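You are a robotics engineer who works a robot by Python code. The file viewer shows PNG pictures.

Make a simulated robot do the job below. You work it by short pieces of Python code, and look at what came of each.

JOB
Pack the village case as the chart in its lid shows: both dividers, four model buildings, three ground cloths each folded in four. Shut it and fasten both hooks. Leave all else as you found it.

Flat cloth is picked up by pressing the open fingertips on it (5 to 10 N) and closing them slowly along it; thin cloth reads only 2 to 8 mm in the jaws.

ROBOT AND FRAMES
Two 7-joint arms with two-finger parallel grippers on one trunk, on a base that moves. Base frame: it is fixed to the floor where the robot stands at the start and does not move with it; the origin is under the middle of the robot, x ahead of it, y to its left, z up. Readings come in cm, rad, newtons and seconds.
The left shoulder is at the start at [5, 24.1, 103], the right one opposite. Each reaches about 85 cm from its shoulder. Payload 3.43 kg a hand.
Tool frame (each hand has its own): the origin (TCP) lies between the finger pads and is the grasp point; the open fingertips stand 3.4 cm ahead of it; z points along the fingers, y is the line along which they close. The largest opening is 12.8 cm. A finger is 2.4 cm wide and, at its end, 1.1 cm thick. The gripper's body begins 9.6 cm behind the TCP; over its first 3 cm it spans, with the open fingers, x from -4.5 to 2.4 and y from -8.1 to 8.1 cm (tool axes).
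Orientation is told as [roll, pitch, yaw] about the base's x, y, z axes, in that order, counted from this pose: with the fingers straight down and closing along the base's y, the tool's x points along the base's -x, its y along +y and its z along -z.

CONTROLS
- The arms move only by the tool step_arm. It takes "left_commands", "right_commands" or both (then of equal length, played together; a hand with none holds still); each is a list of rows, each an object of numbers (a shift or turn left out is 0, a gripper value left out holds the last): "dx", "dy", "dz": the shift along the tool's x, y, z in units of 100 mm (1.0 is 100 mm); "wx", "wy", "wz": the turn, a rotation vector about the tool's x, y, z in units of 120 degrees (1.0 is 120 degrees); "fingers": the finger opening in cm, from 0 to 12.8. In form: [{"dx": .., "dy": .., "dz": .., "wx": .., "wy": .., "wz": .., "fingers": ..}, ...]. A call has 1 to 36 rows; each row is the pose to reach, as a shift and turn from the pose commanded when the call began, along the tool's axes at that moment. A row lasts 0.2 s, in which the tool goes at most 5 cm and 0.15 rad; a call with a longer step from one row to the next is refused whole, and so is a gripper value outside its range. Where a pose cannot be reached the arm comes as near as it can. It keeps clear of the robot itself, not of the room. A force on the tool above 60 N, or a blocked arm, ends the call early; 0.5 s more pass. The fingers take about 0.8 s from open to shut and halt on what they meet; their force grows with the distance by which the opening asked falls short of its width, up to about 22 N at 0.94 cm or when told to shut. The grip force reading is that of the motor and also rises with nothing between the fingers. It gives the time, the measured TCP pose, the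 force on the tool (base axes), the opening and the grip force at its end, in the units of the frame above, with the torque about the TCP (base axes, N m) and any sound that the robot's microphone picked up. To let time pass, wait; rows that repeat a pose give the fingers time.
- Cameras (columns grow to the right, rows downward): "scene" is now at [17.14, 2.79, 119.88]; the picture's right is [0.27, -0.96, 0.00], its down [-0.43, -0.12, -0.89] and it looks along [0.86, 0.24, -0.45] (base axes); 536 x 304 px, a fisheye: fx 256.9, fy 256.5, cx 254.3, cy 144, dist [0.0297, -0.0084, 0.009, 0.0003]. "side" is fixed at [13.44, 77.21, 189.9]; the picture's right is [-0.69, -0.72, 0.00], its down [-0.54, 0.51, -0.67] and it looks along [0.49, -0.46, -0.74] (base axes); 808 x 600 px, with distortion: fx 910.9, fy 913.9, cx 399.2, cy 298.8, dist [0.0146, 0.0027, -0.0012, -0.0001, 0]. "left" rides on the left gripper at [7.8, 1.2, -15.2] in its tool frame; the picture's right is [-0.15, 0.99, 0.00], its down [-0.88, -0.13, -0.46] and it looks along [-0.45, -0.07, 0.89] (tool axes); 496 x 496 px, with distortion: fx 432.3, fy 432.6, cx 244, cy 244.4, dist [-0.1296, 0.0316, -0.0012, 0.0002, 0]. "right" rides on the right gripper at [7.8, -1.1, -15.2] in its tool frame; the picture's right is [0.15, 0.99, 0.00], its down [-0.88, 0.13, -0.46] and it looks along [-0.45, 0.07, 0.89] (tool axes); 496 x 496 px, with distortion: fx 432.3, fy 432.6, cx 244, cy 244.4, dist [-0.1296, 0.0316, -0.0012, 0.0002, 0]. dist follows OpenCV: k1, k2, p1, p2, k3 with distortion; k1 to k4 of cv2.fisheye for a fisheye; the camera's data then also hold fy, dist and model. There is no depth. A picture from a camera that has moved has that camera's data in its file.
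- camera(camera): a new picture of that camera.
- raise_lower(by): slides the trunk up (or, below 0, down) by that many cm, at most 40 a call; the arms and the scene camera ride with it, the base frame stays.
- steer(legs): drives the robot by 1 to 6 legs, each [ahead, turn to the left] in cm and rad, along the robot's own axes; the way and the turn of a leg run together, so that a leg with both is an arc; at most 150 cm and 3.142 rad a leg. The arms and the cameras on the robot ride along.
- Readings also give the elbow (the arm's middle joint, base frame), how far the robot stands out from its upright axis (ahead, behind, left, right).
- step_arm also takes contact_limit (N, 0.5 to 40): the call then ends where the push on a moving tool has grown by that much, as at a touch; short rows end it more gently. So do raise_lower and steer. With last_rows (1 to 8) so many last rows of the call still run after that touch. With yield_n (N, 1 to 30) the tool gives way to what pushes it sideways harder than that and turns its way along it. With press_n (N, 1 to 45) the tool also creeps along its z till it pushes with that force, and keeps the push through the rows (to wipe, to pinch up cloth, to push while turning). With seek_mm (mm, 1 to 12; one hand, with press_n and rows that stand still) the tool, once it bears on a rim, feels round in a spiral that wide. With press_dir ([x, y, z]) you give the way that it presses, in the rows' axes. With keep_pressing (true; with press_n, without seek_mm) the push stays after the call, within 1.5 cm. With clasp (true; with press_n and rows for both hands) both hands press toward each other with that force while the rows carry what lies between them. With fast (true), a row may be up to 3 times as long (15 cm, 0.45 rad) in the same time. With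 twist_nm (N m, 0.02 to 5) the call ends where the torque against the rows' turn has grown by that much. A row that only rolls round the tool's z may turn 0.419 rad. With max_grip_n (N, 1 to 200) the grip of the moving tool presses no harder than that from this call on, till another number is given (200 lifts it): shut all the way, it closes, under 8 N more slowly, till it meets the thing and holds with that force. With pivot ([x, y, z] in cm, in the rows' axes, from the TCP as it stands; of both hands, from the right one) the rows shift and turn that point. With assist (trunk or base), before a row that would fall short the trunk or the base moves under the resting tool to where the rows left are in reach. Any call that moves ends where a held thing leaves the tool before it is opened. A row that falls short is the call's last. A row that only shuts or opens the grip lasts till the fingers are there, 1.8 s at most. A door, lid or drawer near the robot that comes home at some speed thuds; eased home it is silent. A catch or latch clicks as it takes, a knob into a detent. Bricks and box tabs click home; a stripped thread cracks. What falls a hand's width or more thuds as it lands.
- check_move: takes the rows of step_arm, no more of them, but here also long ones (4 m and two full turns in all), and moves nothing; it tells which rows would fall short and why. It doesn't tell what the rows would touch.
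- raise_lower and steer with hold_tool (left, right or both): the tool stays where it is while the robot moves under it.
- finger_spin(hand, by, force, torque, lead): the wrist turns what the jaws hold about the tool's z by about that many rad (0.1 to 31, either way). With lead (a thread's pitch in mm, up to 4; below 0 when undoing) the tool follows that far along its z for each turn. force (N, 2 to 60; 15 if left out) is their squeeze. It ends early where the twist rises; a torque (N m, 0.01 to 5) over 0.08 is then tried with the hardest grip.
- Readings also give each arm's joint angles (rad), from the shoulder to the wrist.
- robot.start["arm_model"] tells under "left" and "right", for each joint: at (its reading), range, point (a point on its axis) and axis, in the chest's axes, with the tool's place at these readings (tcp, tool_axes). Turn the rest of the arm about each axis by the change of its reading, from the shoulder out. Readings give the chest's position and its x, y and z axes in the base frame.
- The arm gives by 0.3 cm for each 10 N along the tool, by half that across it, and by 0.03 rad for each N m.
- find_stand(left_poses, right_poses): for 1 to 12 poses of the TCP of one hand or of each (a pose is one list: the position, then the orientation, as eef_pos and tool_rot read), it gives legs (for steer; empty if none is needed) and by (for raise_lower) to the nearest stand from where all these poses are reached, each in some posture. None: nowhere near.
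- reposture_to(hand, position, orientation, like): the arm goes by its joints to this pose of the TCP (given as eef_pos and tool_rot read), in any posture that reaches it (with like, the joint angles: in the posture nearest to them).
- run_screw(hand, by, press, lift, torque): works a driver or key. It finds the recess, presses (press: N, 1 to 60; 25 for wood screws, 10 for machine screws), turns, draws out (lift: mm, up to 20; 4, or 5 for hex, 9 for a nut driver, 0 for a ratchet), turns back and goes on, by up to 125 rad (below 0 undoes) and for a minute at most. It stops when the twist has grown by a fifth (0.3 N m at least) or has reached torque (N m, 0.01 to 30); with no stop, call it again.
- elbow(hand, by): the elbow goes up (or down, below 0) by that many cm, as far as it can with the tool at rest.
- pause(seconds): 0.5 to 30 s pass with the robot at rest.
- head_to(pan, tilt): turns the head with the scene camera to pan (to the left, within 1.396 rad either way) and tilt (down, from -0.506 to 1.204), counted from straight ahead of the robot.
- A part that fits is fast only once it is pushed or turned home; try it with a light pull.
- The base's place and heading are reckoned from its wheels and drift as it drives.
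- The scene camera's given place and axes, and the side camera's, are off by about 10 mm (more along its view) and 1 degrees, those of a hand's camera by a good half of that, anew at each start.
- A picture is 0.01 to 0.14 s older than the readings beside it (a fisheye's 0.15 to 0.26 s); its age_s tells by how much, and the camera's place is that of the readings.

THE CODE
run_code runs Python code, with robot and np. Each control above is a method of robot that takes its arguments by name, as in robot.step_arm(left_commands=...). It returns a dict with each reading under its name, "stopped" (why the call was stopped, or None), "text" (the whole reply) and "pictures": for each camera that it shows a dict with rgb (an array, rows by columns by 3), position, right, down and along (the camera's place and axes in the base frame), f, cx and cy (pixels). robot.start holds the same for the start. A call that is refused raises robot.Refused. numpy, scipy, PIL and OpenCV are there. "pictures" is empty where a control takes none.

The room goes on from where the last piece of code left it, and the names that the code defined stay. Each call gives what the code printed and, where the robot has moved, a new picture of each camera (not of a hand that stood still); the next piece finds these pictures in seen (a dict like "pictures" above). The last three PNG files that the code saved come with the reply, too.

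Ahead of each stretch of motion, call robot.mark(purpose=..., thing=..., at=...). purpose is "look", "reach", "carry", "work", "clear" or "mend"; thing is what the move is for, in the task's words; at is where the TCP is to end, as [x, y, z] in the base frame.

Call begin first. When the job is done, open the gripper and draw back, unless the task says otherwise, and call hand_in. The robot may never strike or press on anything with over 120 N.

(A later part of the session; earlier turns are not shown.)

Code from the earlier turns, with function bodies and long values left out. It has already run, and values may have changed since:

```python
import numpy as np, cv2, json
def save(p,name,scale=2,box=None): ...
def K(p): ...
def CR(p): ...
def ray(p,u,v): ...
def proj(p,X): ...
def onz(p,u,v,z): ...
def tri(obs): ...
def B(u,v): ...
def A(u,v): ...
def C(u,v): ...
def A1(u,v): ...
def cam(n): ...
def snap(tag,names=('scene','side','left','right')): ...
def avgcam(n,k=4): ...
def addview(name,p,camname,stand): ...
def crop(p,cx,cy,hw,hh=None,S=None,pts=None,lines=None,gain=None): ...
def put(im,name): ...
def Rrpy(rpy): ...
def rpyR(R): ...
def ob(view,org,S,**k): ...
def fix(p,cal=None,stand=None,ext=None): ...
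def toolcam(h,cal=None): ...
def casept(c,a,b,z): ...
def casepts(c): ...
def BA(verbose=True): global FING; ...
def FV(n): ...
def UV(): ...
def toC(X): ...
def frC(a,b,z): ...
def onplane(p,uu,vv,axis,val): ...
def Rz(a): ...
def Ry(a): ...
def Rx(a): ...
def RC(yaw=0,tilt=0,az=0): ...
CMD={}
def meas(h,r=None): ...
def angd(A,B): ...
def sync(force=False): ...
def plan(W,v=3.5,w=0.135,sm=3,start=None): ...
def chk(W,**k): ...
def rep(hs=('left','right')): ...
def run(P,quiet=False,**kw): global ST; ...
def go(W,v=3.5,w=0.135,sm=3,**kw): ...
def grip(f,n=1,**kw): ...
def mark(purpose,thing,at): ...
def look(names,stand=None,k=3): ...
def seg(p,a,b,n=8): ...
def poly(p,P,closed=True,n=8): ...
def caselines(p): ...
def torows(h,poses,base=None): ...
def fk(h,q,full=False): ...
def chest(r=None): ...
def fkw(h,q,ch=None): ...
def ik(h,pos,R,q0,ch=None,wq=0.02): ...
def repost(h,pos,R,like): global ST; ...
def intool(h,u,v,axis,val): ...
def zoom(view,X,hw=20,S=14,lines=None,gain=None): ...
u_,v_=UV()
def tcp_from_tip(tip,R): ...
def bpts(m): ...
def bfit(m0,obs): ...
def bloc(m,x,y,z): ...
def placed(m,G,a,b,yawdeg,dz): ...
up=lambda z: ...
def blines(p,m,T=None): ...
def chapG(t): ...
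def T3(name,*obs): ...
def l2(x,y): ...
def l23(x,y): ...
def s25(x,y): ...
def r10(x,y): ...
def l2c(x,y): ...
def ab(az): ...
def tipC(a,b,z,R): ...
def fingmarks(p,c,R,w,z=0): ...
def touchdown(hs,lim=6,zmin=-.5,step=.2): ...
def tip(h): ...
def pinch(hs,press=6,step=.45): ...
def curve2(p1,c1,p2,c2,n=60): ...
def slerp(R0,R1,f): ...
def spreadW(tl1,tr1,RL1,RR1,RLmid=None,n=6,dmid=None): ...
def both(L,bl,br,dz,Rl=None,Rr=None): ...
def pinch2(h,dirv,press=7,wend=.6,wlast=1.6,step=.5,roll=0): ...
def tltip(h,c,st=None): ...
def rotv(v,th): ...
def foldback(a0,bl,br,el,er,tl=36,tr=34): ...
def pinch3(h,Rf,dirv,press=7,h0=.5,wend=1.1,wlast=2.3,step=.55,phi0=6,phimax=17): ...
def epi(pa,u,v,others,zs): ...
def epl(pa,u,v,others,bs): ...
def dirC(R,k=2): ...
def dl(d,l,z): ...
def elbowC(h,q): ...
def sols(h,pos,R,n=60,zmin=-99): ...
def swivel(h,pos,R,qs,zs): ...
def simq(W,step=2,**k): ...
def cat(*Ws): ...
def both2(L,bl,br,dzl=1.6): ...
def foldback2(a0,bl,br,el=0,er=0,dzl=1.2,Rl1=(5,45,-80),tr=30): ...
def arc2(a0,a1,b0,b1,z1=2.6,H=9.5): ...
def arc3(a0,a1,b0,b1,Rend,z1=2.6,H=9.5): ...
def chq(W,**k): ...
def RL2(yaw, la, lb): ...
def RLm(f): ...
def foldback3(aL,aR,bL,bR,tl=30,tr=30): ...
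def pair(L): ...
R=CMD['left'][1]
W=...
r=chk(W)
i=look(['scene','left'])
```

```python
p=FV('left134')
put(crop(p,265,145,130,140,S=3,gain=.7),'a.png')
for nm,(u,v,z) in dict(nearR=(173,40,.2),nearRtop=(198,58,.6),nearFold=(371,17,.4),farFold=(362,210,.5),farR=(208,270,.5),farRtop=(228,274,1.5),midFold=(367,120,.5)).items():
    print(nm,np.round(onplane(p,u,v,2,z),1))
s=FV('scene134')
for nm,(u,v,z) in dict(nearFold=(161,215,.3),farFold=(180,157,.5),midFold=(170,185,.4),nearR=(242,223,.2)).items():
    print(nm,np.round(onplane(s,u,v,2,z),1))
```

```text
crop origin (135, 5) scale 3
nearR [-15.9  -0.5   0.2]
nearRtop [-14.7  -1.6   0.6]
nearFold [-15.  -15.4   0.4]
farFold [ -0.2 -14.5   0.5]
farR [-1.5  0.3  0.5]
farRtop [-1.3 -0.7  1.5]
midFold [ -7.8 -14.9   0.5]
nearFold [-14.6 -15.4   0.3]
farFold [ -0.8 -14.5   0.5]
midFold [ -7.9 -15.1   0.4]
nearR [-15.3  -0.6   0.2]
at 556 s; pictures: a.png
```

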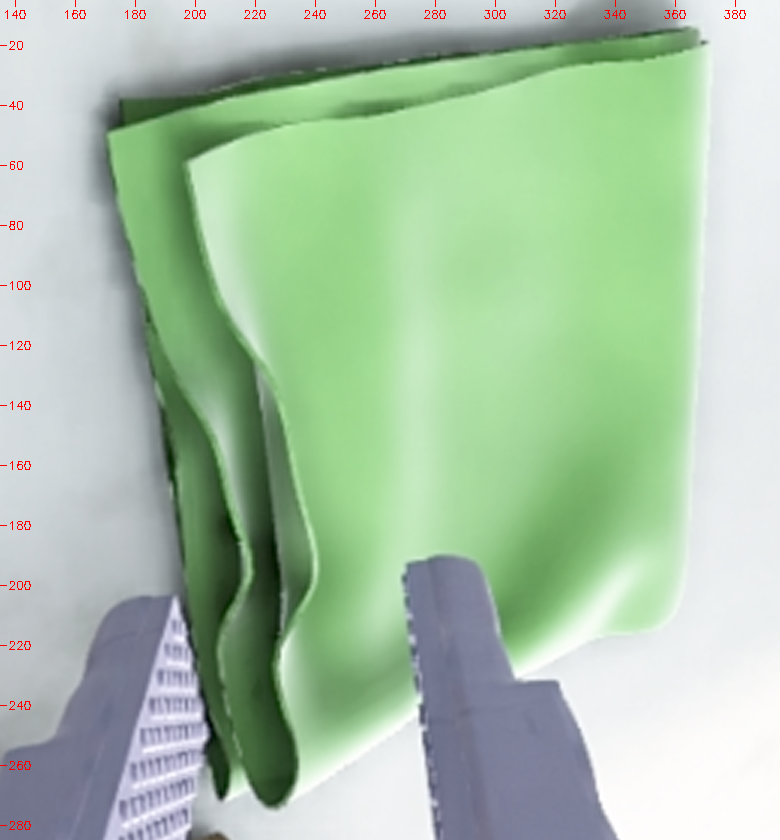

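```python
RQ=RL2(0,8,0); RLp=RC(0,10,0)
Rl=CMD['left'][1]
W={'left':[(tipC(-8,-6,14,slerp(Rl,RLp,.35)),slerp(Rl,RLp,.35),None),(tipC(-4,-24,19,RLp),RLp,None),(tipC(-2,-36,19,RLp),RLp,None)],
   'right':[(tipC(-9,18,18,RC(-12,9,0)),RC(-12,9,0),4.8,2.5),(tipC(-8,5,16,RQ),RQ,4.8,2.8),(tipC(-7.7,-10.7,10,RQ),RQ,None,2.8),(tipC(-7.7,-13.0,6,RQ),RQ,None,2)]}
P=plan(W)
for k in range(len(P['left'])):
    l=P['left'][k]; r_=P['right'][k]
    print(k,np.round(toC(l[0])),np.round(toC(l[0]-23.6*l[1][:,2])),np.round(toC(r_[0])),np.round(toC(r_[0]-23.6*r_[1][:,2])))
simq(W); r=chk(W)
```

```text
0 [-9.  3. 11.] [-11.  15.  31.] [-11.  26.  22.] [-15.  26.  45.]
1 [-9.  1. 12.] [-11.  13.  33.] [-10.  25.  22.] [-14.  25.  45.]
2 [-9. -1. 14.] [-11.  10.  35.] [-10.  22.  22.] [-14.  22.  45.]
3 [-9. -3. 16.] [-11.   7.  37.] [-10.  20.  21.] [-14.  20.  45.]
4 [-8. -6. 17.] [-11.   3.  39.] [-10.  18.  21.] [-13.  18.  44.]
5 [-8. -9. 18.] [-11.  -2.  40.] [-9. 15. 21.] [-13.  15.  44.]
6 [ -7. -12.  19.] [-10.  -6.  42.] [-9. 13. 20.] [-13.  13.  44.]
7 [ -6. -15.  20.] [-10. -11.  43.] [-9. 11. 20.] [-12.  11.  43.]
8 [ -6. -18.  21.] [-10. -16.  44.] [-9.  9. 20.] [-12.   9.  43.]
9 [ -5. -21.  21.] [ -9. -20.  45.] [-9.  7. 19.] [-12.   7.  43.]
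10 [ -5. -24.  22.] [ -9. -24.  45.] [-8.  4. 19.] [-12.   4.  42.]
11 [ -4. -26.  22.] [ -8. -26.  45.] [-8.  2. 18.] [-12.   2.  41.]
12 [ -4. -28.  22.] [ -8. -28.  45.] [-8. -1. 17.] [-12.  -1.  40.]
13 [ -4. -30.  22.] [ -8. -30.  45.] [-8. -3. 16.] [-12.  -3.  39.]
14 [ -3. -32.  22.] [ -7. -32.  45.] [-8. -6. 15.] [-12.  -6.  38.]
15 [ -3. -34.  22.] [ -7. -34.  45.] [-8. -8. 14.] [-12.  -8.  37.]
16 [ -3. -35.  22.] [ -7. -35.  45.] [ -8. -10.  13.] [-11. -10.  37.]
17 [ -3. -36.  22.] [ -7. -36.  45.] [ -8. -11.  13.] [-11. -11.  37.]
left margin [0.69 0.17 0.58 0.69 0.9  0.24 1.63] min|q6| 1.62 elbow zmin 37 end [ 2.27  1.09 -1.92  1.57  1.81 -1.69  0.47] [-33. -48.  37.] err 0.0
right margin [0.86 0.18 0.92 0.53 1.52 0.27 1.25] min|q6| 1.52 elbow zmin 37 end [ 1.91 -0.22 -1.65  1.22 -1.34  1.52 -1.73] [-18.  19.  37.] err 0.0
18 rows: every row is in reach
at 556 s; pictures: scene, side
```

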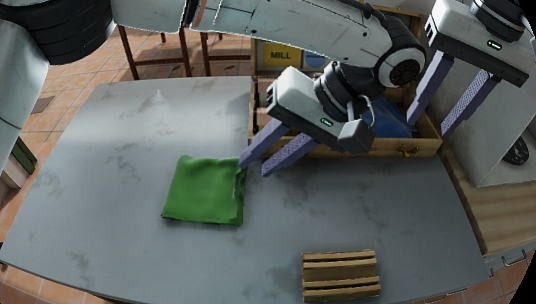

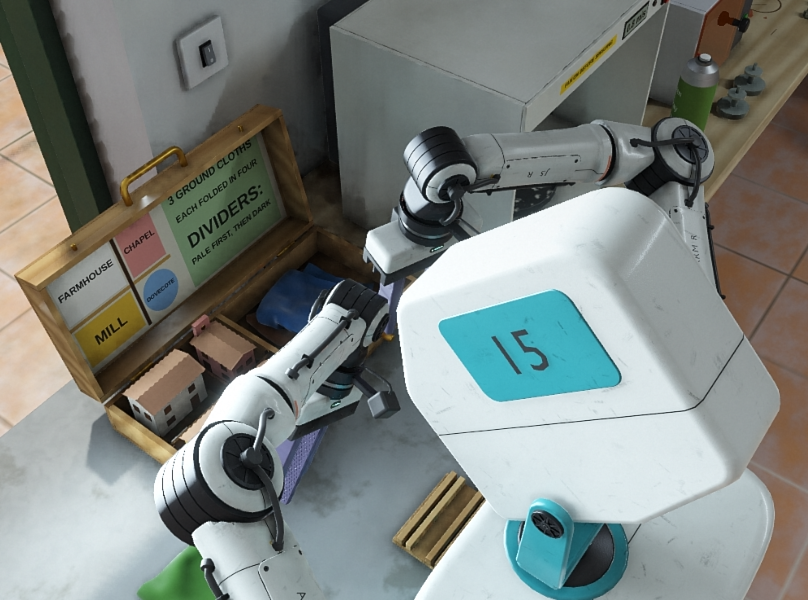

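```python
Ra=slerp(Rl,RLp,.35)
W={'left':[(tipC(-8,-6,14,Ra),Ra,None),(tipC(-4,-26,19,RLp),RLp,None),(tipC(-2,-36,19,RLp),RLp,None),(None,None,None),(None,None,None)],
   'right':[(tipC(-10,26,19,RC(-19,10,0)),RC(-19,10,0),4.8),(tipC(-9,13,18,RC(-8,9,0)),RC(-8,9,0),4.8),(tipC(-8,3,15.5,RQ),RQ,None),(tipC(-7.7,-10.7,10,RQ),RQ,None),(tipC(-7.7,-13.0,6,RQ),RQ,None,2)]}
simq(W); r=chk(W)
if 'short' not in r['text']:
    mark('reach','green ground cloth',W['right'][-1][0])
    go(W)
print(tip('right'))
i=look(['scene','right'])
put(crop(FV('right%d'%i),248,200,200,180,S=2,gain=.8),'a.png')
```

```text
left margin [0.69 0.18 0.58 0.69 0.9  0.24 1.64] min|q6| 1.63 elbow zmin 37 end [ 2.27  1.09 -1.92  1.57  1.81 -1.69  0.47] [-33. -48.  37.] err 0.0
right margin [0.85 0.1  0.86 0.53 1.48 0.26 1.25] min|q6| 1.47 elbow zmin 34 end [ 1.84 -0.3  -1.7   1.14 -1.38  1.47 -1.72] [-18.  16.  34.] err 0.0
21 rows: every row is in reach
  off left 0.39 0.007
t 561.0 stopped: None []
left C [ -2.55 -36.08  21.75] rpy [-0.2 -9.7 -0.1] F [1.4, 0.0, -1.5] w 3.24 g 0.1 q [2.253, 1.093, -1.908, 1.571, 1.803, -1.693, 0.461] elb [-33. -48.  36.]
right C [ -8.16 -12.99   8.88] rpy [-0.2 -7.8  0.1] F [-0.3, -1.6, 1.1] w 4.86 g 0.1 q [1.765, -0.298, -1.614, 1.136, -1.496, 1.541, -1.719] elb [-18.  16.  32.]
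[ -7.7  -12.98   5.73]
views 135
crop origin (48, 20) scale 2
at 561 s; pictures: scene, right, left, side, a.png
```

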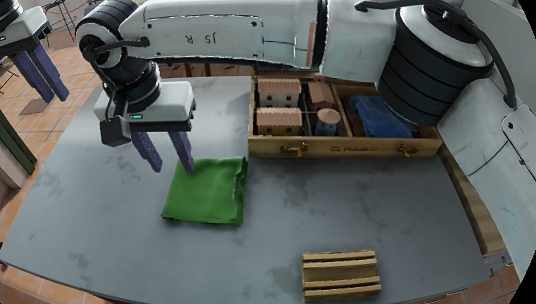

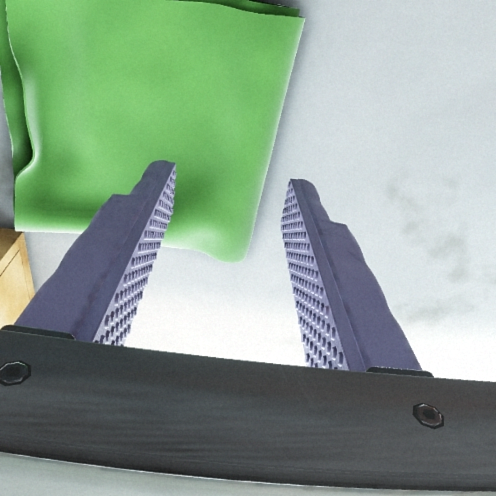

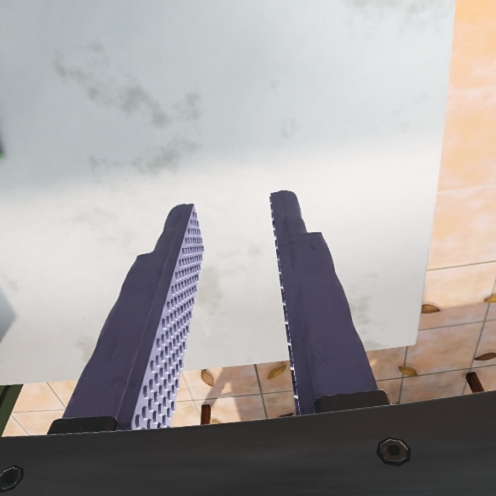

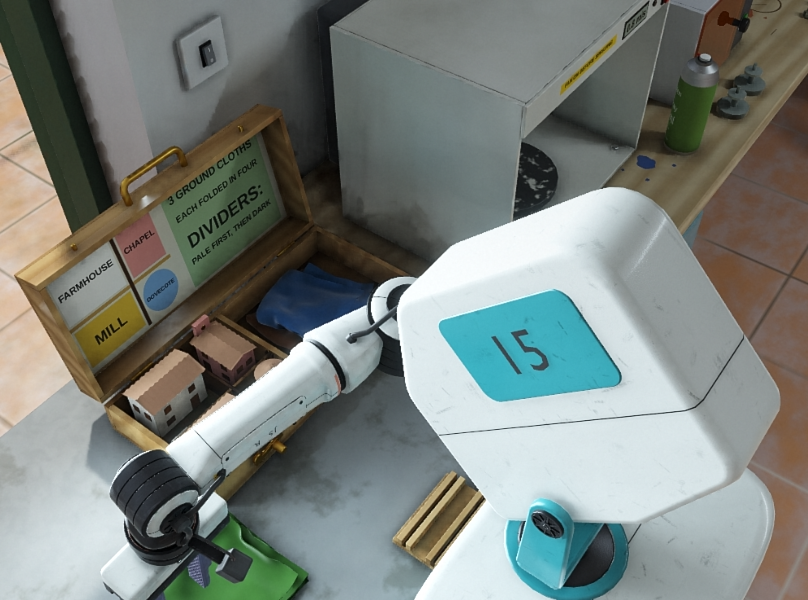

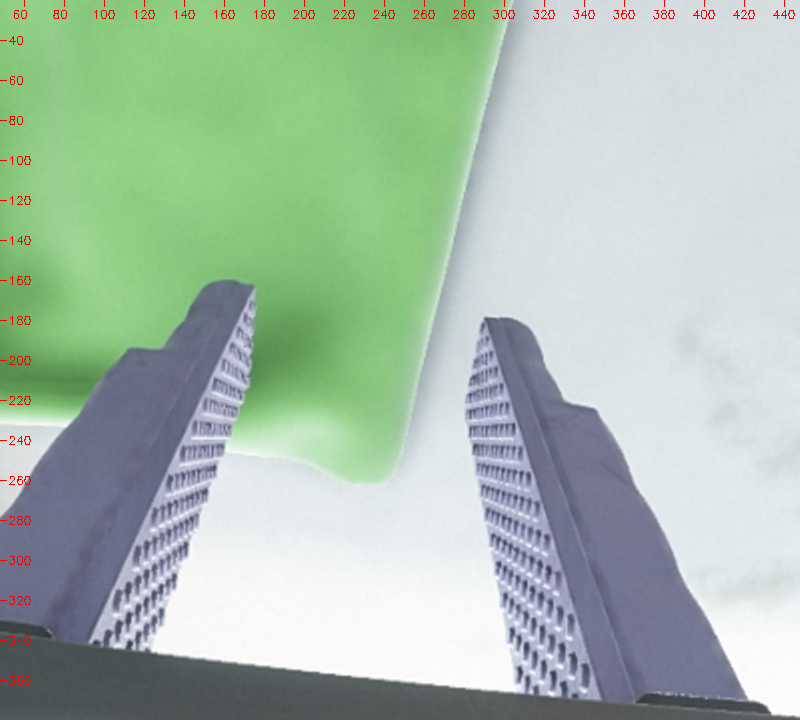

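```python
p=FV('right135')
for (u,v) in [(305,17),(288,80),(276,130),(262,190),(246,255),(240,262),(15,230)]:
    print((u,v),np.round(onplane(p,u,v,2,0.2),2))
print(tip('right'))
```

```text
(305, 17) [-14.83 -15.41   0.2 ]
(288, 80) [-11.76 -15.18   0.2 ]
(276, 130) [ -9.05 -15.06   0.2 ]
(262, 190) [ -5.35 -14.92   0.2 ]
(246, 255) [ -0.56 -14.68   0.2 ]
(240, 262) [  0.06 -14.38   0.2 ]
(15, 230) [-0.16  0.43  0.2 ]
[ -7.7  -12.98   5.73]
at 561 s; pictures: none, as the robot has not moved
```

```python
W={'right':[(tipC(-7.7,-13.15,1.9,RQ),RQ,None)]}
r=chk(W)
mark('reach','green ground cloth',tipC(-7.7,-13.15,0.2,RQ))
go(W,v=2); touchdown(['right'])
mark('work','pinch the folded green ground cloth',tipC(-7.7,-11.3,0.2,RQ))
pinch2('right',v_,7,1.2,2.3)
i=look(['scene','right'])
```

```text
4 rows: every row is in reach
t 562.4 stopped: None []
right C [ -8.15 -13.07   4.72] rpy [-0.1 -7.8  0.1] F [-0.7, -1.4, 1.7] w 4.86 g 0.1 q [1.695, -0.302, -1.676, 1.152, -1.541, 1.475, -1.7] elb [-17.  16.  30.]
t 564.8 stopped: stopped in row 9 (right hand): the force on the tool changed by as much as was asked; the commanded pose now lies on the row's line, as far along as the tool got []
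right C [ -8.17 -13.08   3.68] rpy [-0.2 -7.8  0.1] F [-0.2, 0.6, 2.3] w 4.86 g 0.1 q [1.677, -0.304, -1.691, 1.152, -1.552, 1.461, -1.696] elb [-17.  16.  30.]
right tip [ -7.71 -13.07   0.53]
t 567.5 stopped: None []
right C [ -8.18 -11.38   3.66] rpy [-0.2 -7.8  0.1] F [-0.3, 2.8, 7.5] w 0.86 g 18.1 q [1.682, -0.243, -1.693, 1.234, -1.555, 1.456, -1.676] elb [-17.  18.  30.]
right tip [ -7.72 -11.37   0.51]
views 136
at 568 s; pictures: scene, right, side
```

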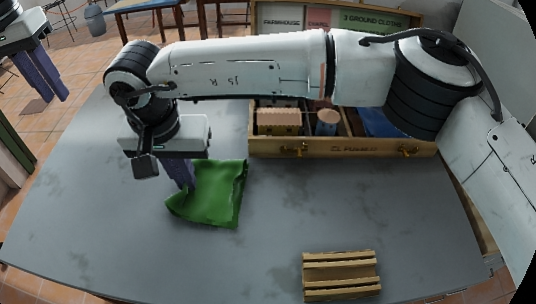

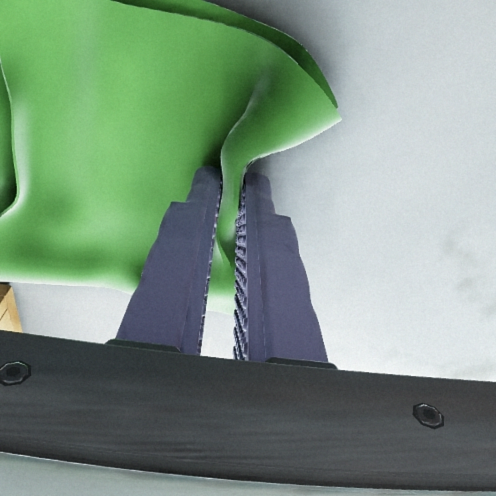

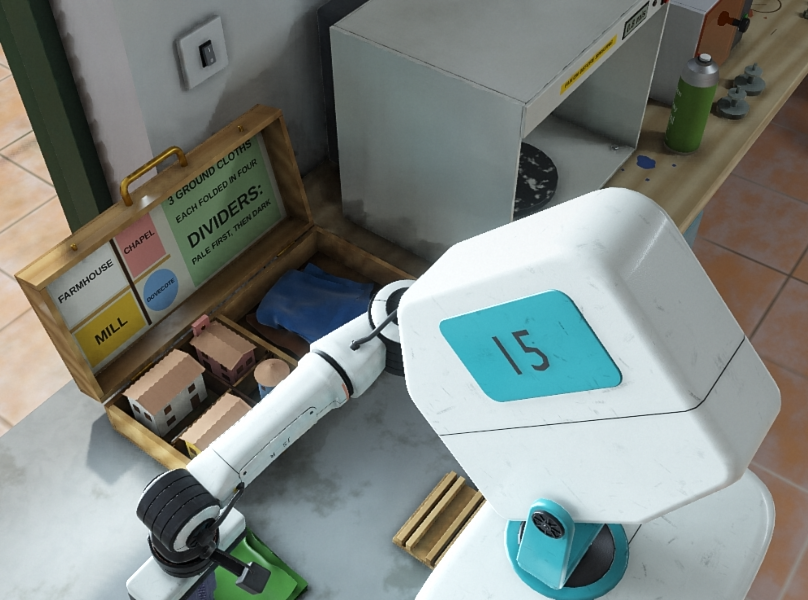

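```python
W={'right':[(tipC(a,b,z,RQ),RQ,None) for a,b,z in [(-7.7,-11.1,3),(-7.9,-8.5,8),(-8.3,-4.5,12.5),(-9.5,0,17)]]}
r=chk(W)
mark('carry','green ground cloth',W['right'][-1][0])
go(W,v=2); print(tip('right'))
i=look(['scene','right','side'])
put(crop(FV('scene%d'%i),250,150,70,70,S=6,gain=.7),'a.png')
```

```text
8 rows: every row is in reach
t 570.6 stopped: None []
right C [-9.9   0.04 19.93] rpy [-0.1 -7.8  0.1] F [-0.2, 0.6, -0.1] w 0.4 g 8.1 q [1.937, 0.126, -1.457, 1.569, -1.34, 1.712, -1.679] elb [-18.  29.  38.]
[-9.43  0.05 16.78]
views 137
crop origin (180, 80) scale 6
at 571 s; pictures: scene, right, side, a.png
```

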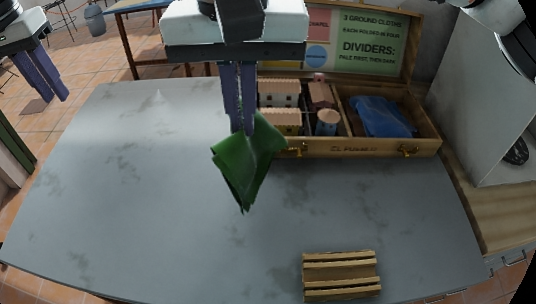

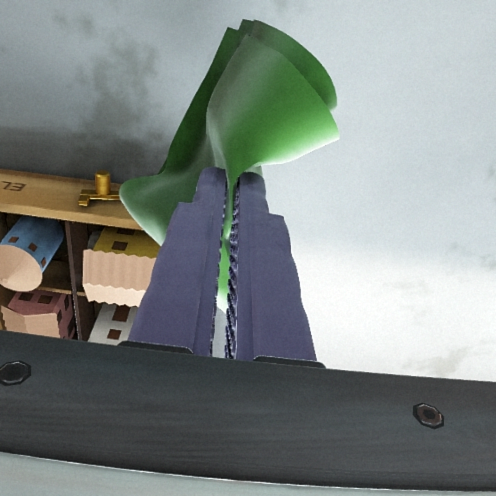

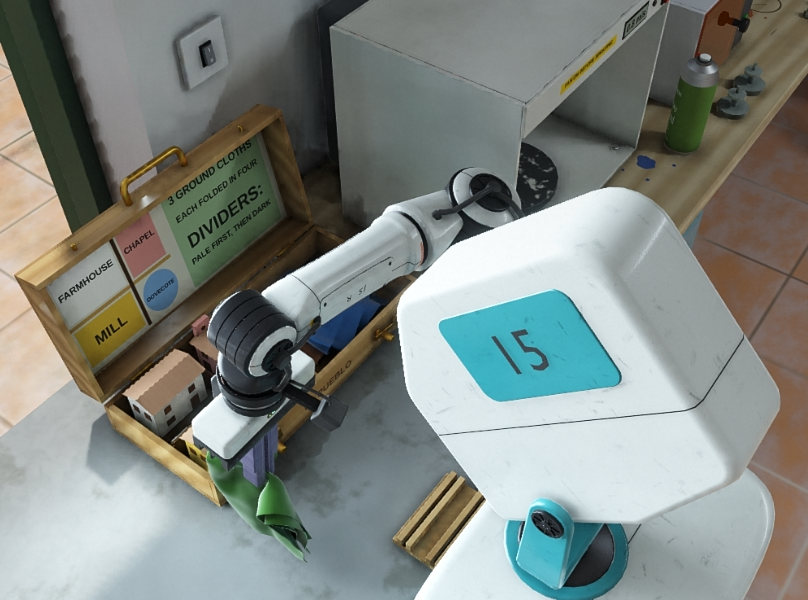

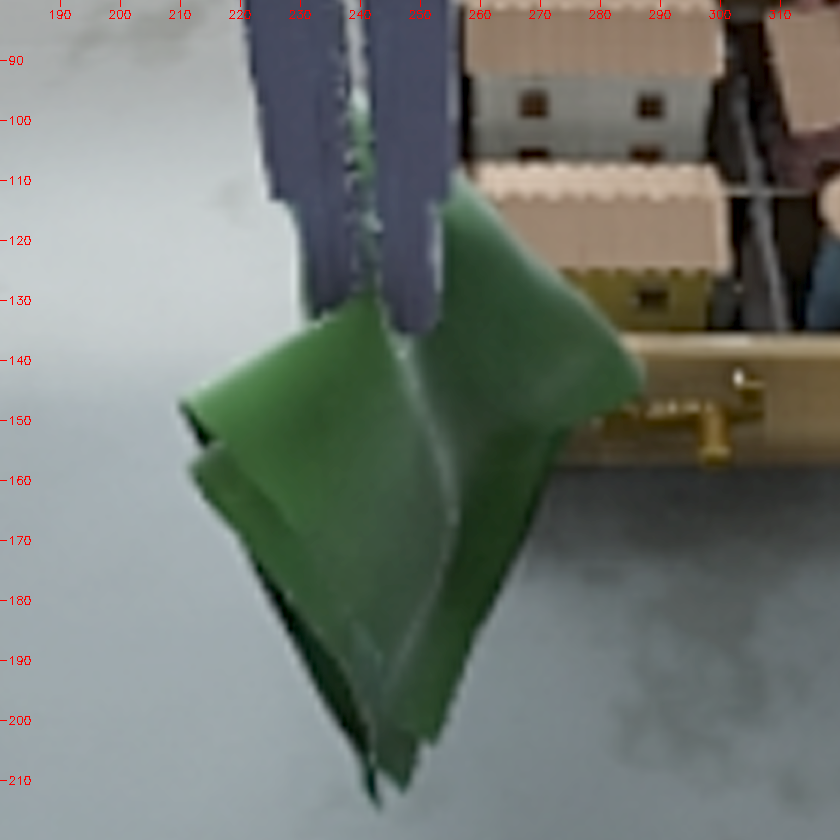

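```python
put(crop(FV('side137'),260,500,70,70,S=7,gain=.7),'a.png')
put(crop(FV('side134'),310,300,75,60,S=7,gain=.55),'b.png')
put(crop(FV('scene137'),385,118,60,40,S=8,gain=.55),'c.png')
epi(FV('scene137'),244,214,['side137','right137'],[2,3,4,5])
epi(FV('scene137'),287,143,['side137','right137'],[6,8,10,12])
epi(FV('scene137'),210,147,['side137','right137'],[13,15,17])
```

```text
crop origin (190, 430) scale 7
Traceback (most recent call last):
  File "code243", line 2, in <module>
    put(crop(FV('side134'),310,300,75,60,S=7,gain=.55),'b.png')
             ~~^^^^^^^^^^^
  File "code14", line 2, in FV
    def FV(n): return fix(V[n],ext=EXT.get(n))
                          ~^^^
KeyError: 'side134'
at 571 s; pictures: a.png
```

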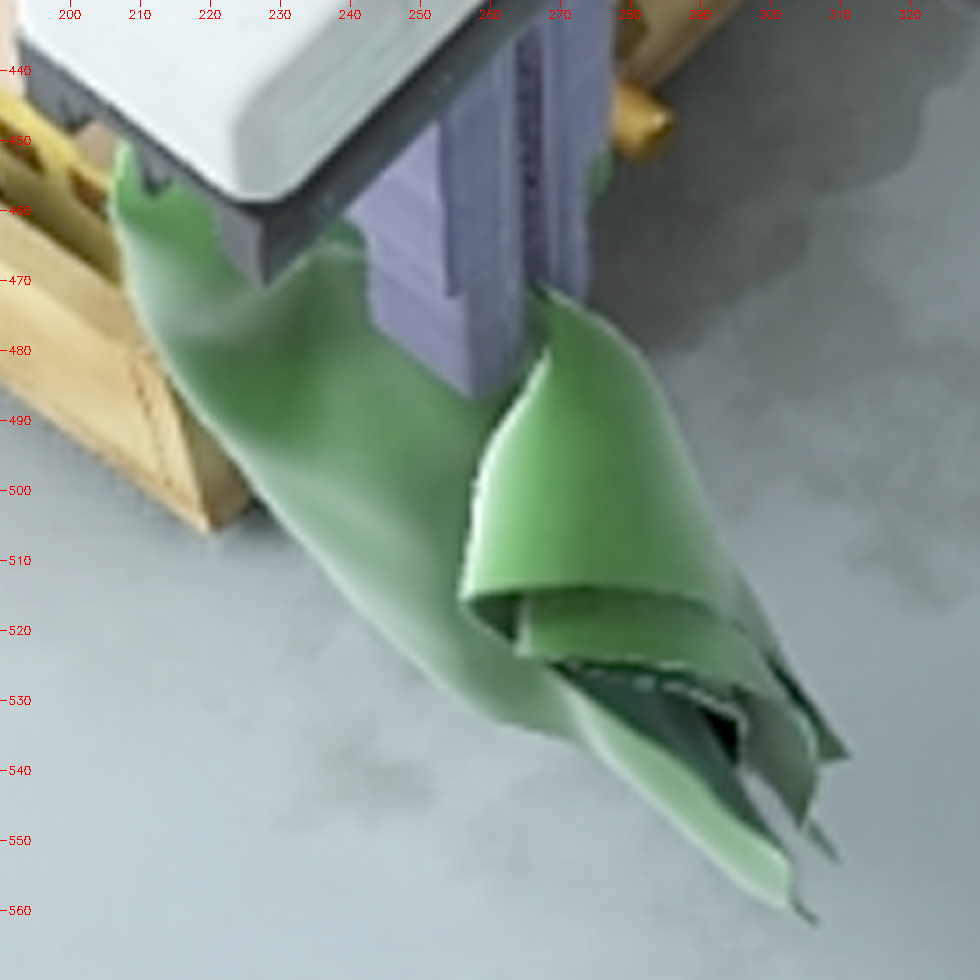

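```python
put(crop(FV('side132'),310,300,75,60,S=7,gain=.55),'b.png')
put(crop(FV('scene137'),385,118,60,40,S=8,gain=.55),'c.png')
epi(FV('scene137'),244,214,['side137','right137'],[2,3,4,5])
epi(FV('scene137'),287,143,['side137','right137'],[4,6,8,10,12])
epi(FV('scene137'),210,147,['side137','right137'],[13,15,17])
epi(FV('side137'),207,455,['scene137','right137'],[13,15,17,19])
```

```text
crop origin (235, 240) scale 7
crop origin (325, 78) scale 8
    [-14.5  -0.2   2. ] ('side137', [303, 561]) ('right137', [253, 28])
    [-15.   -0.1   3. ] ('side137', [306, 559]) ('right137', [253, 21])
    [-15.5  -0.    4. ] ('side137', [309, 558]) ('right137', [253, 14])
    [-16.1   0.    5. ] ('side137', [313, 556]) ('right137', [253, 7])
    [0.3 7.7 4. ] ('side137', [256, 447]) ('right137', [128, 212])
    [-1.7  7.4  6. ] ('side137', [264, 447]) ('right137', [125, 204])
    [-3.6  7.2  8. ] ('side137', [272, 448]) ('right137', [122, 195])
    [-5.5  6.9 10. ] ('side137', [280, 448]) ('right137', [118, 184])
    [-7.5  6.6 12. ] ('side137', [289, 448]) ('right137', [114, 170])
    [-9.4 -5.  13. ] ('side137', [232, 523]) ('right137', [329, 175])
    [-11.2  -4.5  15. ] ('side137', [245, 519]) ('right137', [333, 157])
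    [-13.1  -3.9  17. ] ('side137', [259, 515]) ('right137', [340, 133])
    [-0.8 -0.3 13. ] ('scene137', [245, 110]) ('right137', [221, 288])
    [-2. -1. 15.] ('scene137', [239, 105]) ('right137', [234, 296])
    [-3.2 -1.8 17. ] ('scene137', [233, 100]) ('right137', [250, 307])
    [-4.4 -2.5 19. ] ('scene137', [227, 94]) ('right137', [269, 319])
at 571 s; pictures: b.png, c.png
```

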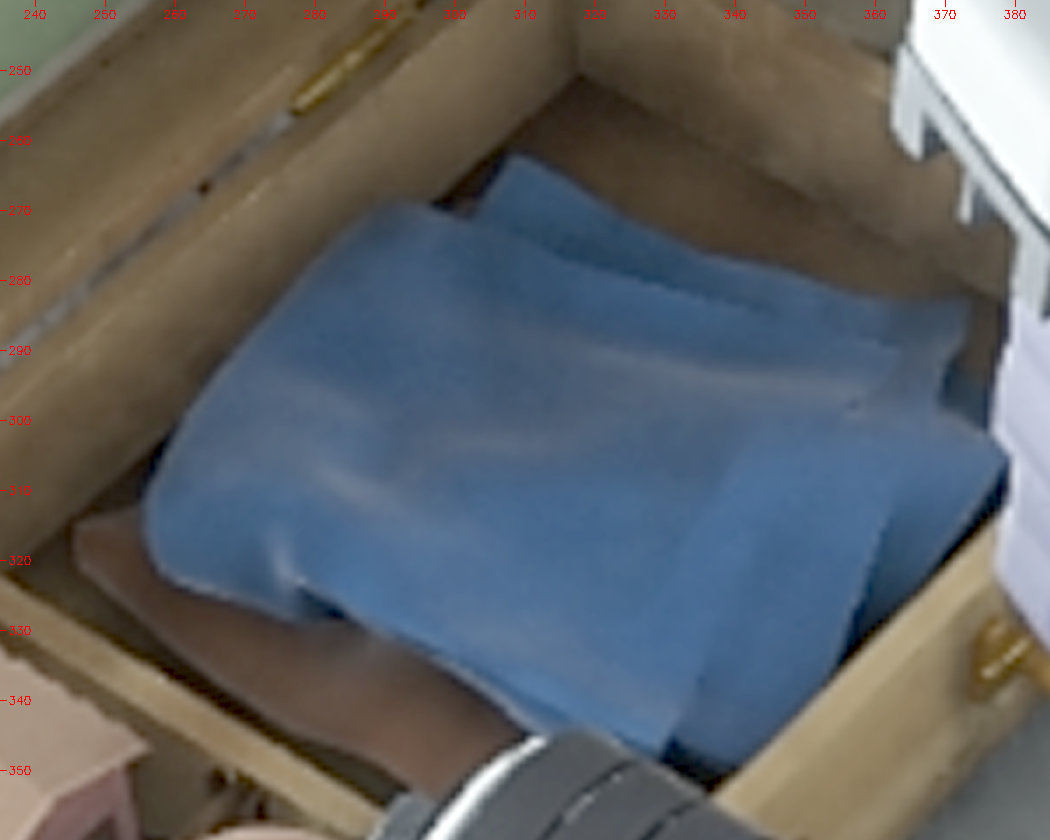

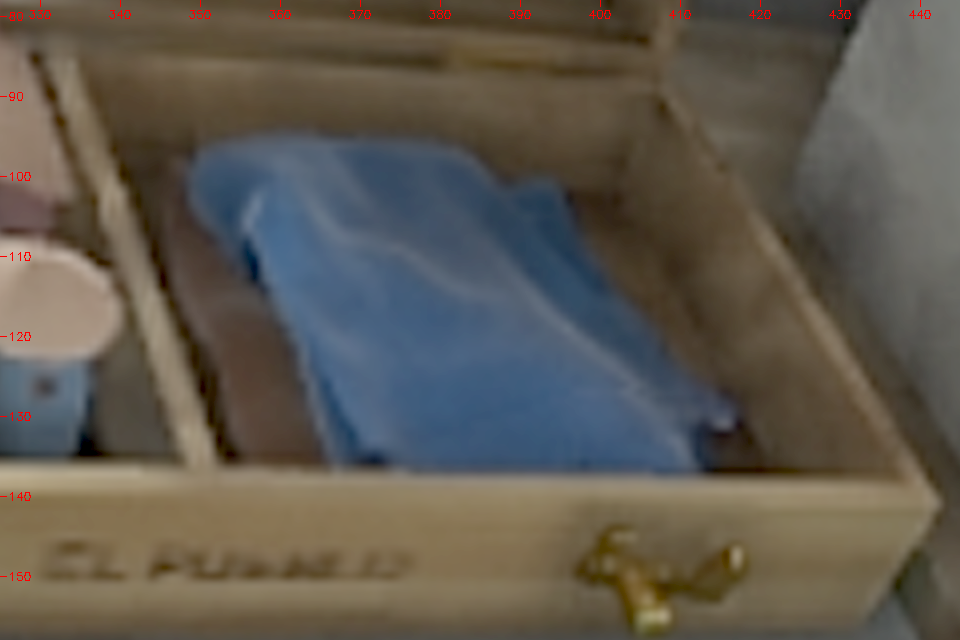

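```python
def RY(y,l=11): return RL2(y,l,0)
W={'right':[(tipC(a,b,z,RY(y,l)),RY(y,l),None) for a,b,z,y,l in [(-9.5,12,20.5,4,8),(-7,28,23,12,9),(1,36.5,23,18,10),(7.6,38.2,22,20,11),(8.2,38.2,19.3,20,11)]]}
simq(W,v=2.6); r=chk(W,v=2.6)
if 'short' not in r['text']:
    mark('carry','green ground cloth',W['right'][-1][0])
    go(W,v=2.6); print(tip('right'))
    i=look(['scene','right','side'])
    put(crop(FV('scene%d'%i),400,90,70,70,S=6,gain=.6),'a.png')
    put(crop(FV('side%d'%i),330,270,90,90,S=5,gain=.6),'b.png')
```

```text
right margin [1.   0.55 1.05 0.71 1.29 0.07 0.02] min|q6| 1.72 elbow zmin 35 end [ 1.9   0.79 -1.51  1.23 -1.57  1.73 -2.98] [-25.  48.  35.] err 2.03
22 rows: right hand would fall short: row 19, 20, 21, 22 (row 19: joint 7 at its end (1 is at the shoulder); short by 1.1 cm and 0.0 rad; another posture of the arm reaches the last pose; with assist the robot looks for a place from which the rows are in reach)
at 571 s; pictures: scene, side
```

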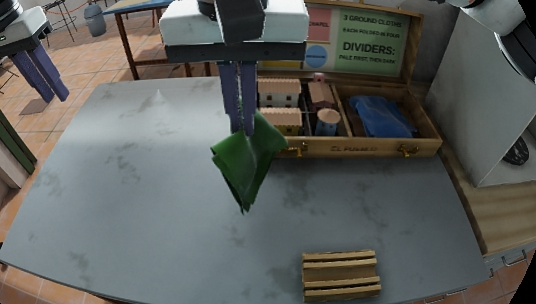

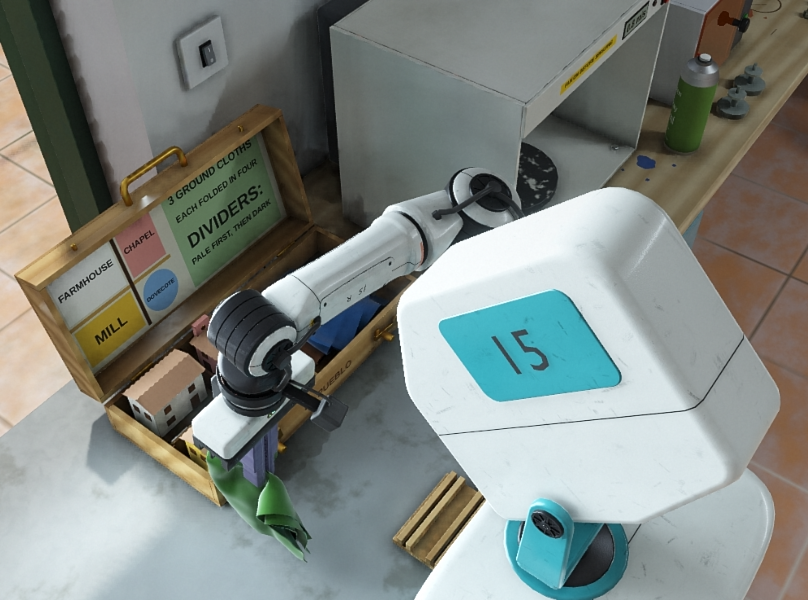

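```python
for Y in (10,13,15):
    W={'right':[(tipC(a,b,z,RY(y,l)),RY(y,l),None) for a,b,z,y,l in [(-9.5,12,20.5,Y*.25,8),(-7,28,23,Y*.7,10),(1,36,23,Y,11),(7.6,37.6,22,Y,12),(8.3,37.6,19.3,Y,12)]]}
    simq(W,v=2.6); r=chk(W,v=2.6)
```

```text
right margin [0.99 0.55 1.12 0.7  1.28 0.08 0.07] min|q6| 1.72 elbow zmin 34 end [ 1.87  0.74 -1.45  1.14 -1.59  1.76 -2.93] [-24.  47.  34.] err 0.0
22 rows: every row is in reach
right margin [1.   0.55 1.12 0.7  1.28 0.08 0.02] min|q6| 1.72 elbow zmin 34 end [ 1.87  0.75 -1.45  1.14 -1.59  1.76 -2.98] [-24.  47.  34.] err 0.02
22 rows: every row is in reach
right margin [1.   0.55 1.08 0.7  1.29 0.08 0.02] min|q6| 1.72 elbow zmin 34 end [ 1.89  0.76 -1.48  1.17 -1.57  1.74 -2.98] [-24.  47.  34.] err 0.49
22 rows: every row is in reach
at 571 s; pictures: scene, side
```

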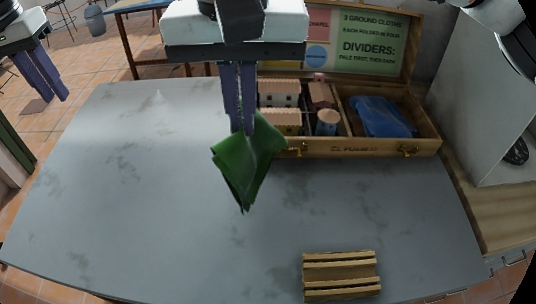

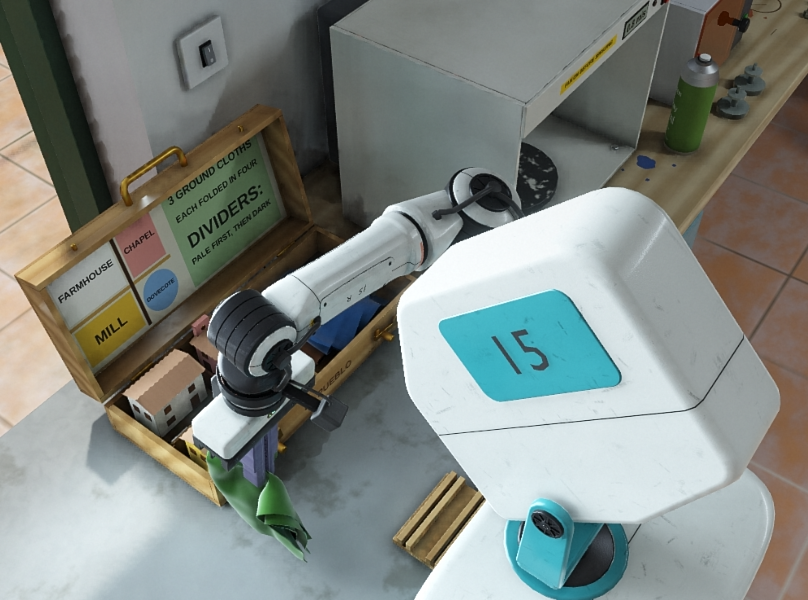

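```python
Y=10
W={'right':[(tipC(a,b,z,RY(y,l)),RY(y,l),None) for a,b,z,y,l in [(-9.5,12,20.5,Y*.25,8),(-7,28,23,Y*.7,10),(1,36,22.7,Y,11),(7.6,37.6,21.7,Y,12),(8.3,37.6,19.3,Y,12)]]}
r=chk(W,v=2.6)
if 'short' not in r['text']:
    mark('carry','green ground cloth',W['right'][-1][0])
    go(W,v=2.6); print(tip('right'))
    i=look(['scene','right','side'])
    put(crop(FV('scene%d'%i),400,90,70,70,S=6,gain=.6),'a.png')
    put(crop(FV('side%d'%i),330,270,90,90,S=5,gain=.6),'b.png')
```

```text
22 rows: every row is in reach
t 576.0 stopped: None []
right C [ 7.48 37.74 22.18] rpy [ -2.2 -11.7   9.8] F [0.1, 0.1, -0.4] w 0.4 g 7.8 q [1.927, 0.754, -1.562, 1.147, -1.518, 1.716, -2.922] elb [-24.  47.  35.]
[ 8.18 37.75 19.07]
views 138
crop origin (330, 20) scale 6
crop origin (240, 180) scale 5
at 576 s; pictures: scene, right, side, a.png, b.png
```

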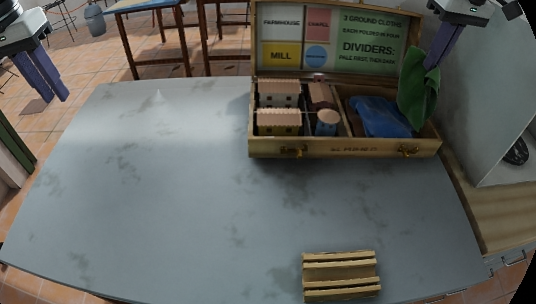

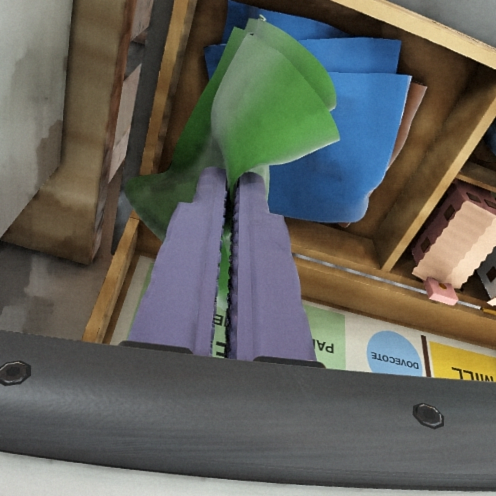

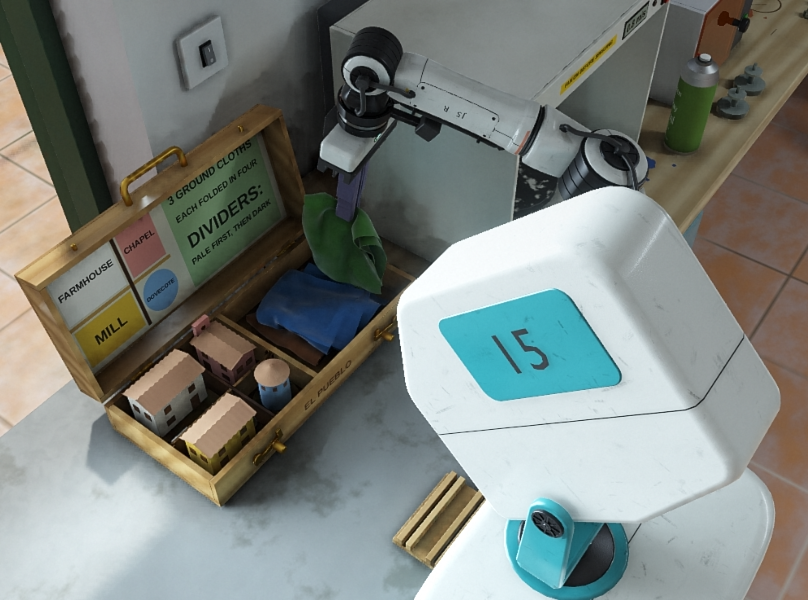

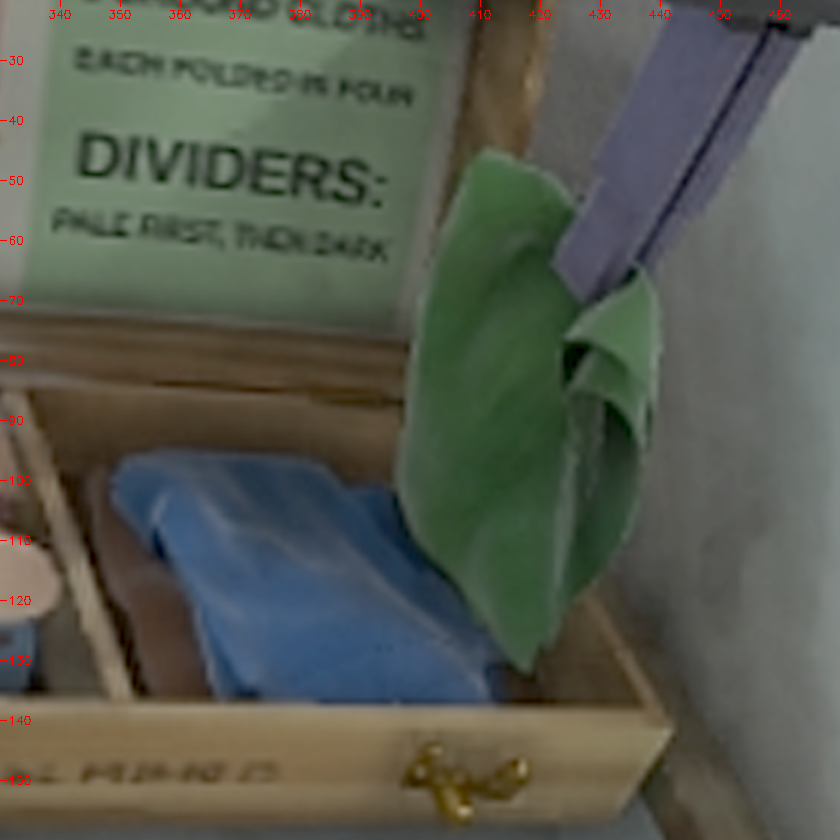

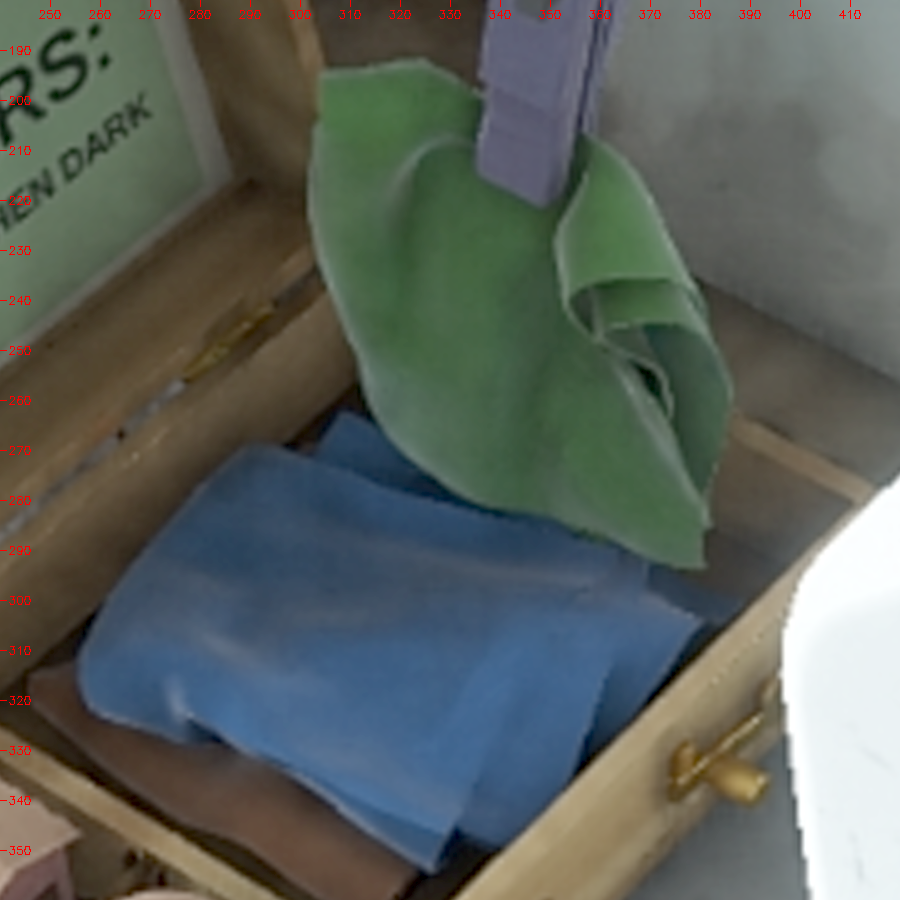

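```python
T3('nearbottom',('scene138',418,131),('side138',380,293),('right138',252,20))
T3('neartop',('scene138',424,77),('side138',352,238),('right138',339,137))
epi(FV('right138'),125,185,['scene138','side138'],[6,7,8,9,10,11,12])
epi(FV('scene138'),399,105,['side138','right138'],[4,5,6,7,8,9,10])
epi(FV('scene138'),411,45,['side138','right138'],[15,17,19,21])
put(crop(FV('right138'),270,130,170,130,S=3,gain=.6),'a.png')
```

```text
nearbottom [ 3.6 38.8  4.8] [0.11 0.16 0.06]
neartop [ 4.3 34.3 18.9] [0.06 0.2  0.14]
    [18.3 44.8  6. ] ('scene138', [415, 92]) ('side138', [329, 225])
    [17.6 44.6  7. ] ('scene138', [417, 90]) ('side138', [331, 223])
    [16.9 44.4  8. ] ('scene138', [418, 89]) ('side138', [334, 221])
    [16.3 44.2  9. ] ('scene138', [420, 87]) ('side138', [336, 219])
    [15.6 44.1 10. ] ('scene138', [422, 85]) ('side138', [338, 216])
    [14.9 43.9 11. ] ('scene138', [424, 84]) ('side138', [340, 214])
    [14.2 43.7 12. ] ('scene138', [426, 82]) ('side138', [343, 211])
    [14.5 38.6  4. ] ('side138', [324, 267]) ('right138', [215, 155])
    [13.1 37.6  5. ] ('side138', [326, 270]) ('right138', [230, 150])
    [11.8 36.6  6. ] ('side138', [328, 273]) ('right138', [247, 144])
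    [10.4 35.6  7. ] ('side138', [330, 275]) ('right138', [265, 138])
    [ 9.  34.6  8. ] ('side138', [333, 278]) ('right138', [285, 131])
    [ 7.7 33.6  9. ] ('side138', [335, 281]) ('right138', [307, 124])
    [ 6.3 32.6 10. ] ('side138', [338, 285]) ('right138', [332, 116])
    [29.6 45.9 15. ] ('side138', [275, 151]) ('right138', [65, 352])
    [24.5 42.5 17. ] ('side138', [283, 164]) ('right138', [103, 346])
    [19.5 39.1 19. ] ('side138', [293, 178]) ('right138', [156, 338])
    [14.4 35.7 21. ] ('side138', [302, 193]) ('right138', [230, 327])
crop origin (100, 0) scale 3
at 576 s; pictures: a.png
```

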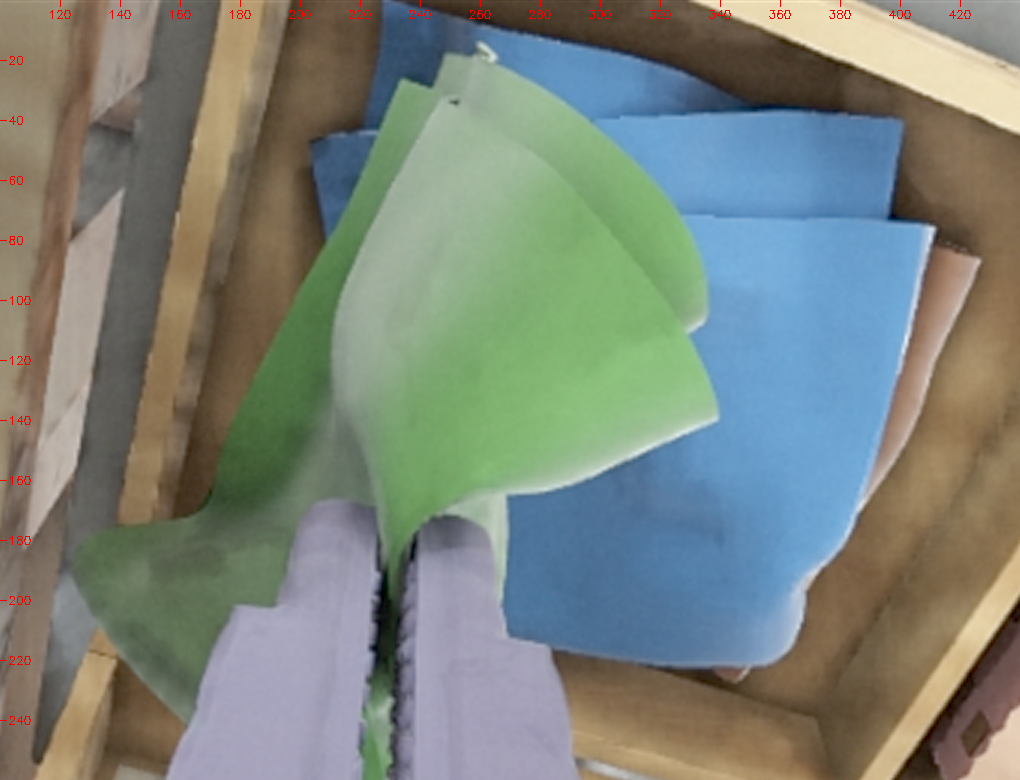

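```python
W={'right':[(tipC(a,b,z,RL2(y,12,l)),RL2(y,12,l),None) for a,b,z,y,l in [(8.5,39,17.3,8,0),(8.9,38.1,15.3,7,0),(9.6,35.8,12.6,5,-3),(10.2,32.8,9.7,3,-7)]]}
simq(W,v=1.5); r=chk(W,v=1.5)
if 'short' not in r['text']:
    mark('carry','green ground cloth',tipC(10.4,27.6,5.6,RQ))
    go(W,v=1.5); print(tip('right'))
    i=look(['scene','right','side'])
    put(crop(FV('scene%d'%i),390,100,60,50,S=8,gain=.6),'a.png')
    put(crop(FV('side%d'%i),325,285,80,80,S=6,gain=.6),'b.png')
```

```text
right margin [1.04 1.05 0.92 1.11 1.22 0.3  0.07] min|q6| 1.57 elbow zmin 32 end [ 1.79  0.65 -1.65  1.25 -1.64  1.57 -2.61] [-21.  45.  32.] err 0.0
11 rows: every row is in reach
t 579.1 stopped: None []
right C [ 9.38 32.57 12.62] rpy [ -7.9 -11.4   3.6] F [-2.0, -0.5, 0.2] w 0.4 g 8.6 q [1.798, 0.654, -1.67, 1.255, -1.63, 1.56, -2.609] elb [-21.  45.  32.]
[10.08 33.    9.53]
views 139
crop origin (330, 50) scale 8
crop origin (245, 205) scale 6
at 579 s; pictures: scene, right, side, a.png, b.png
```

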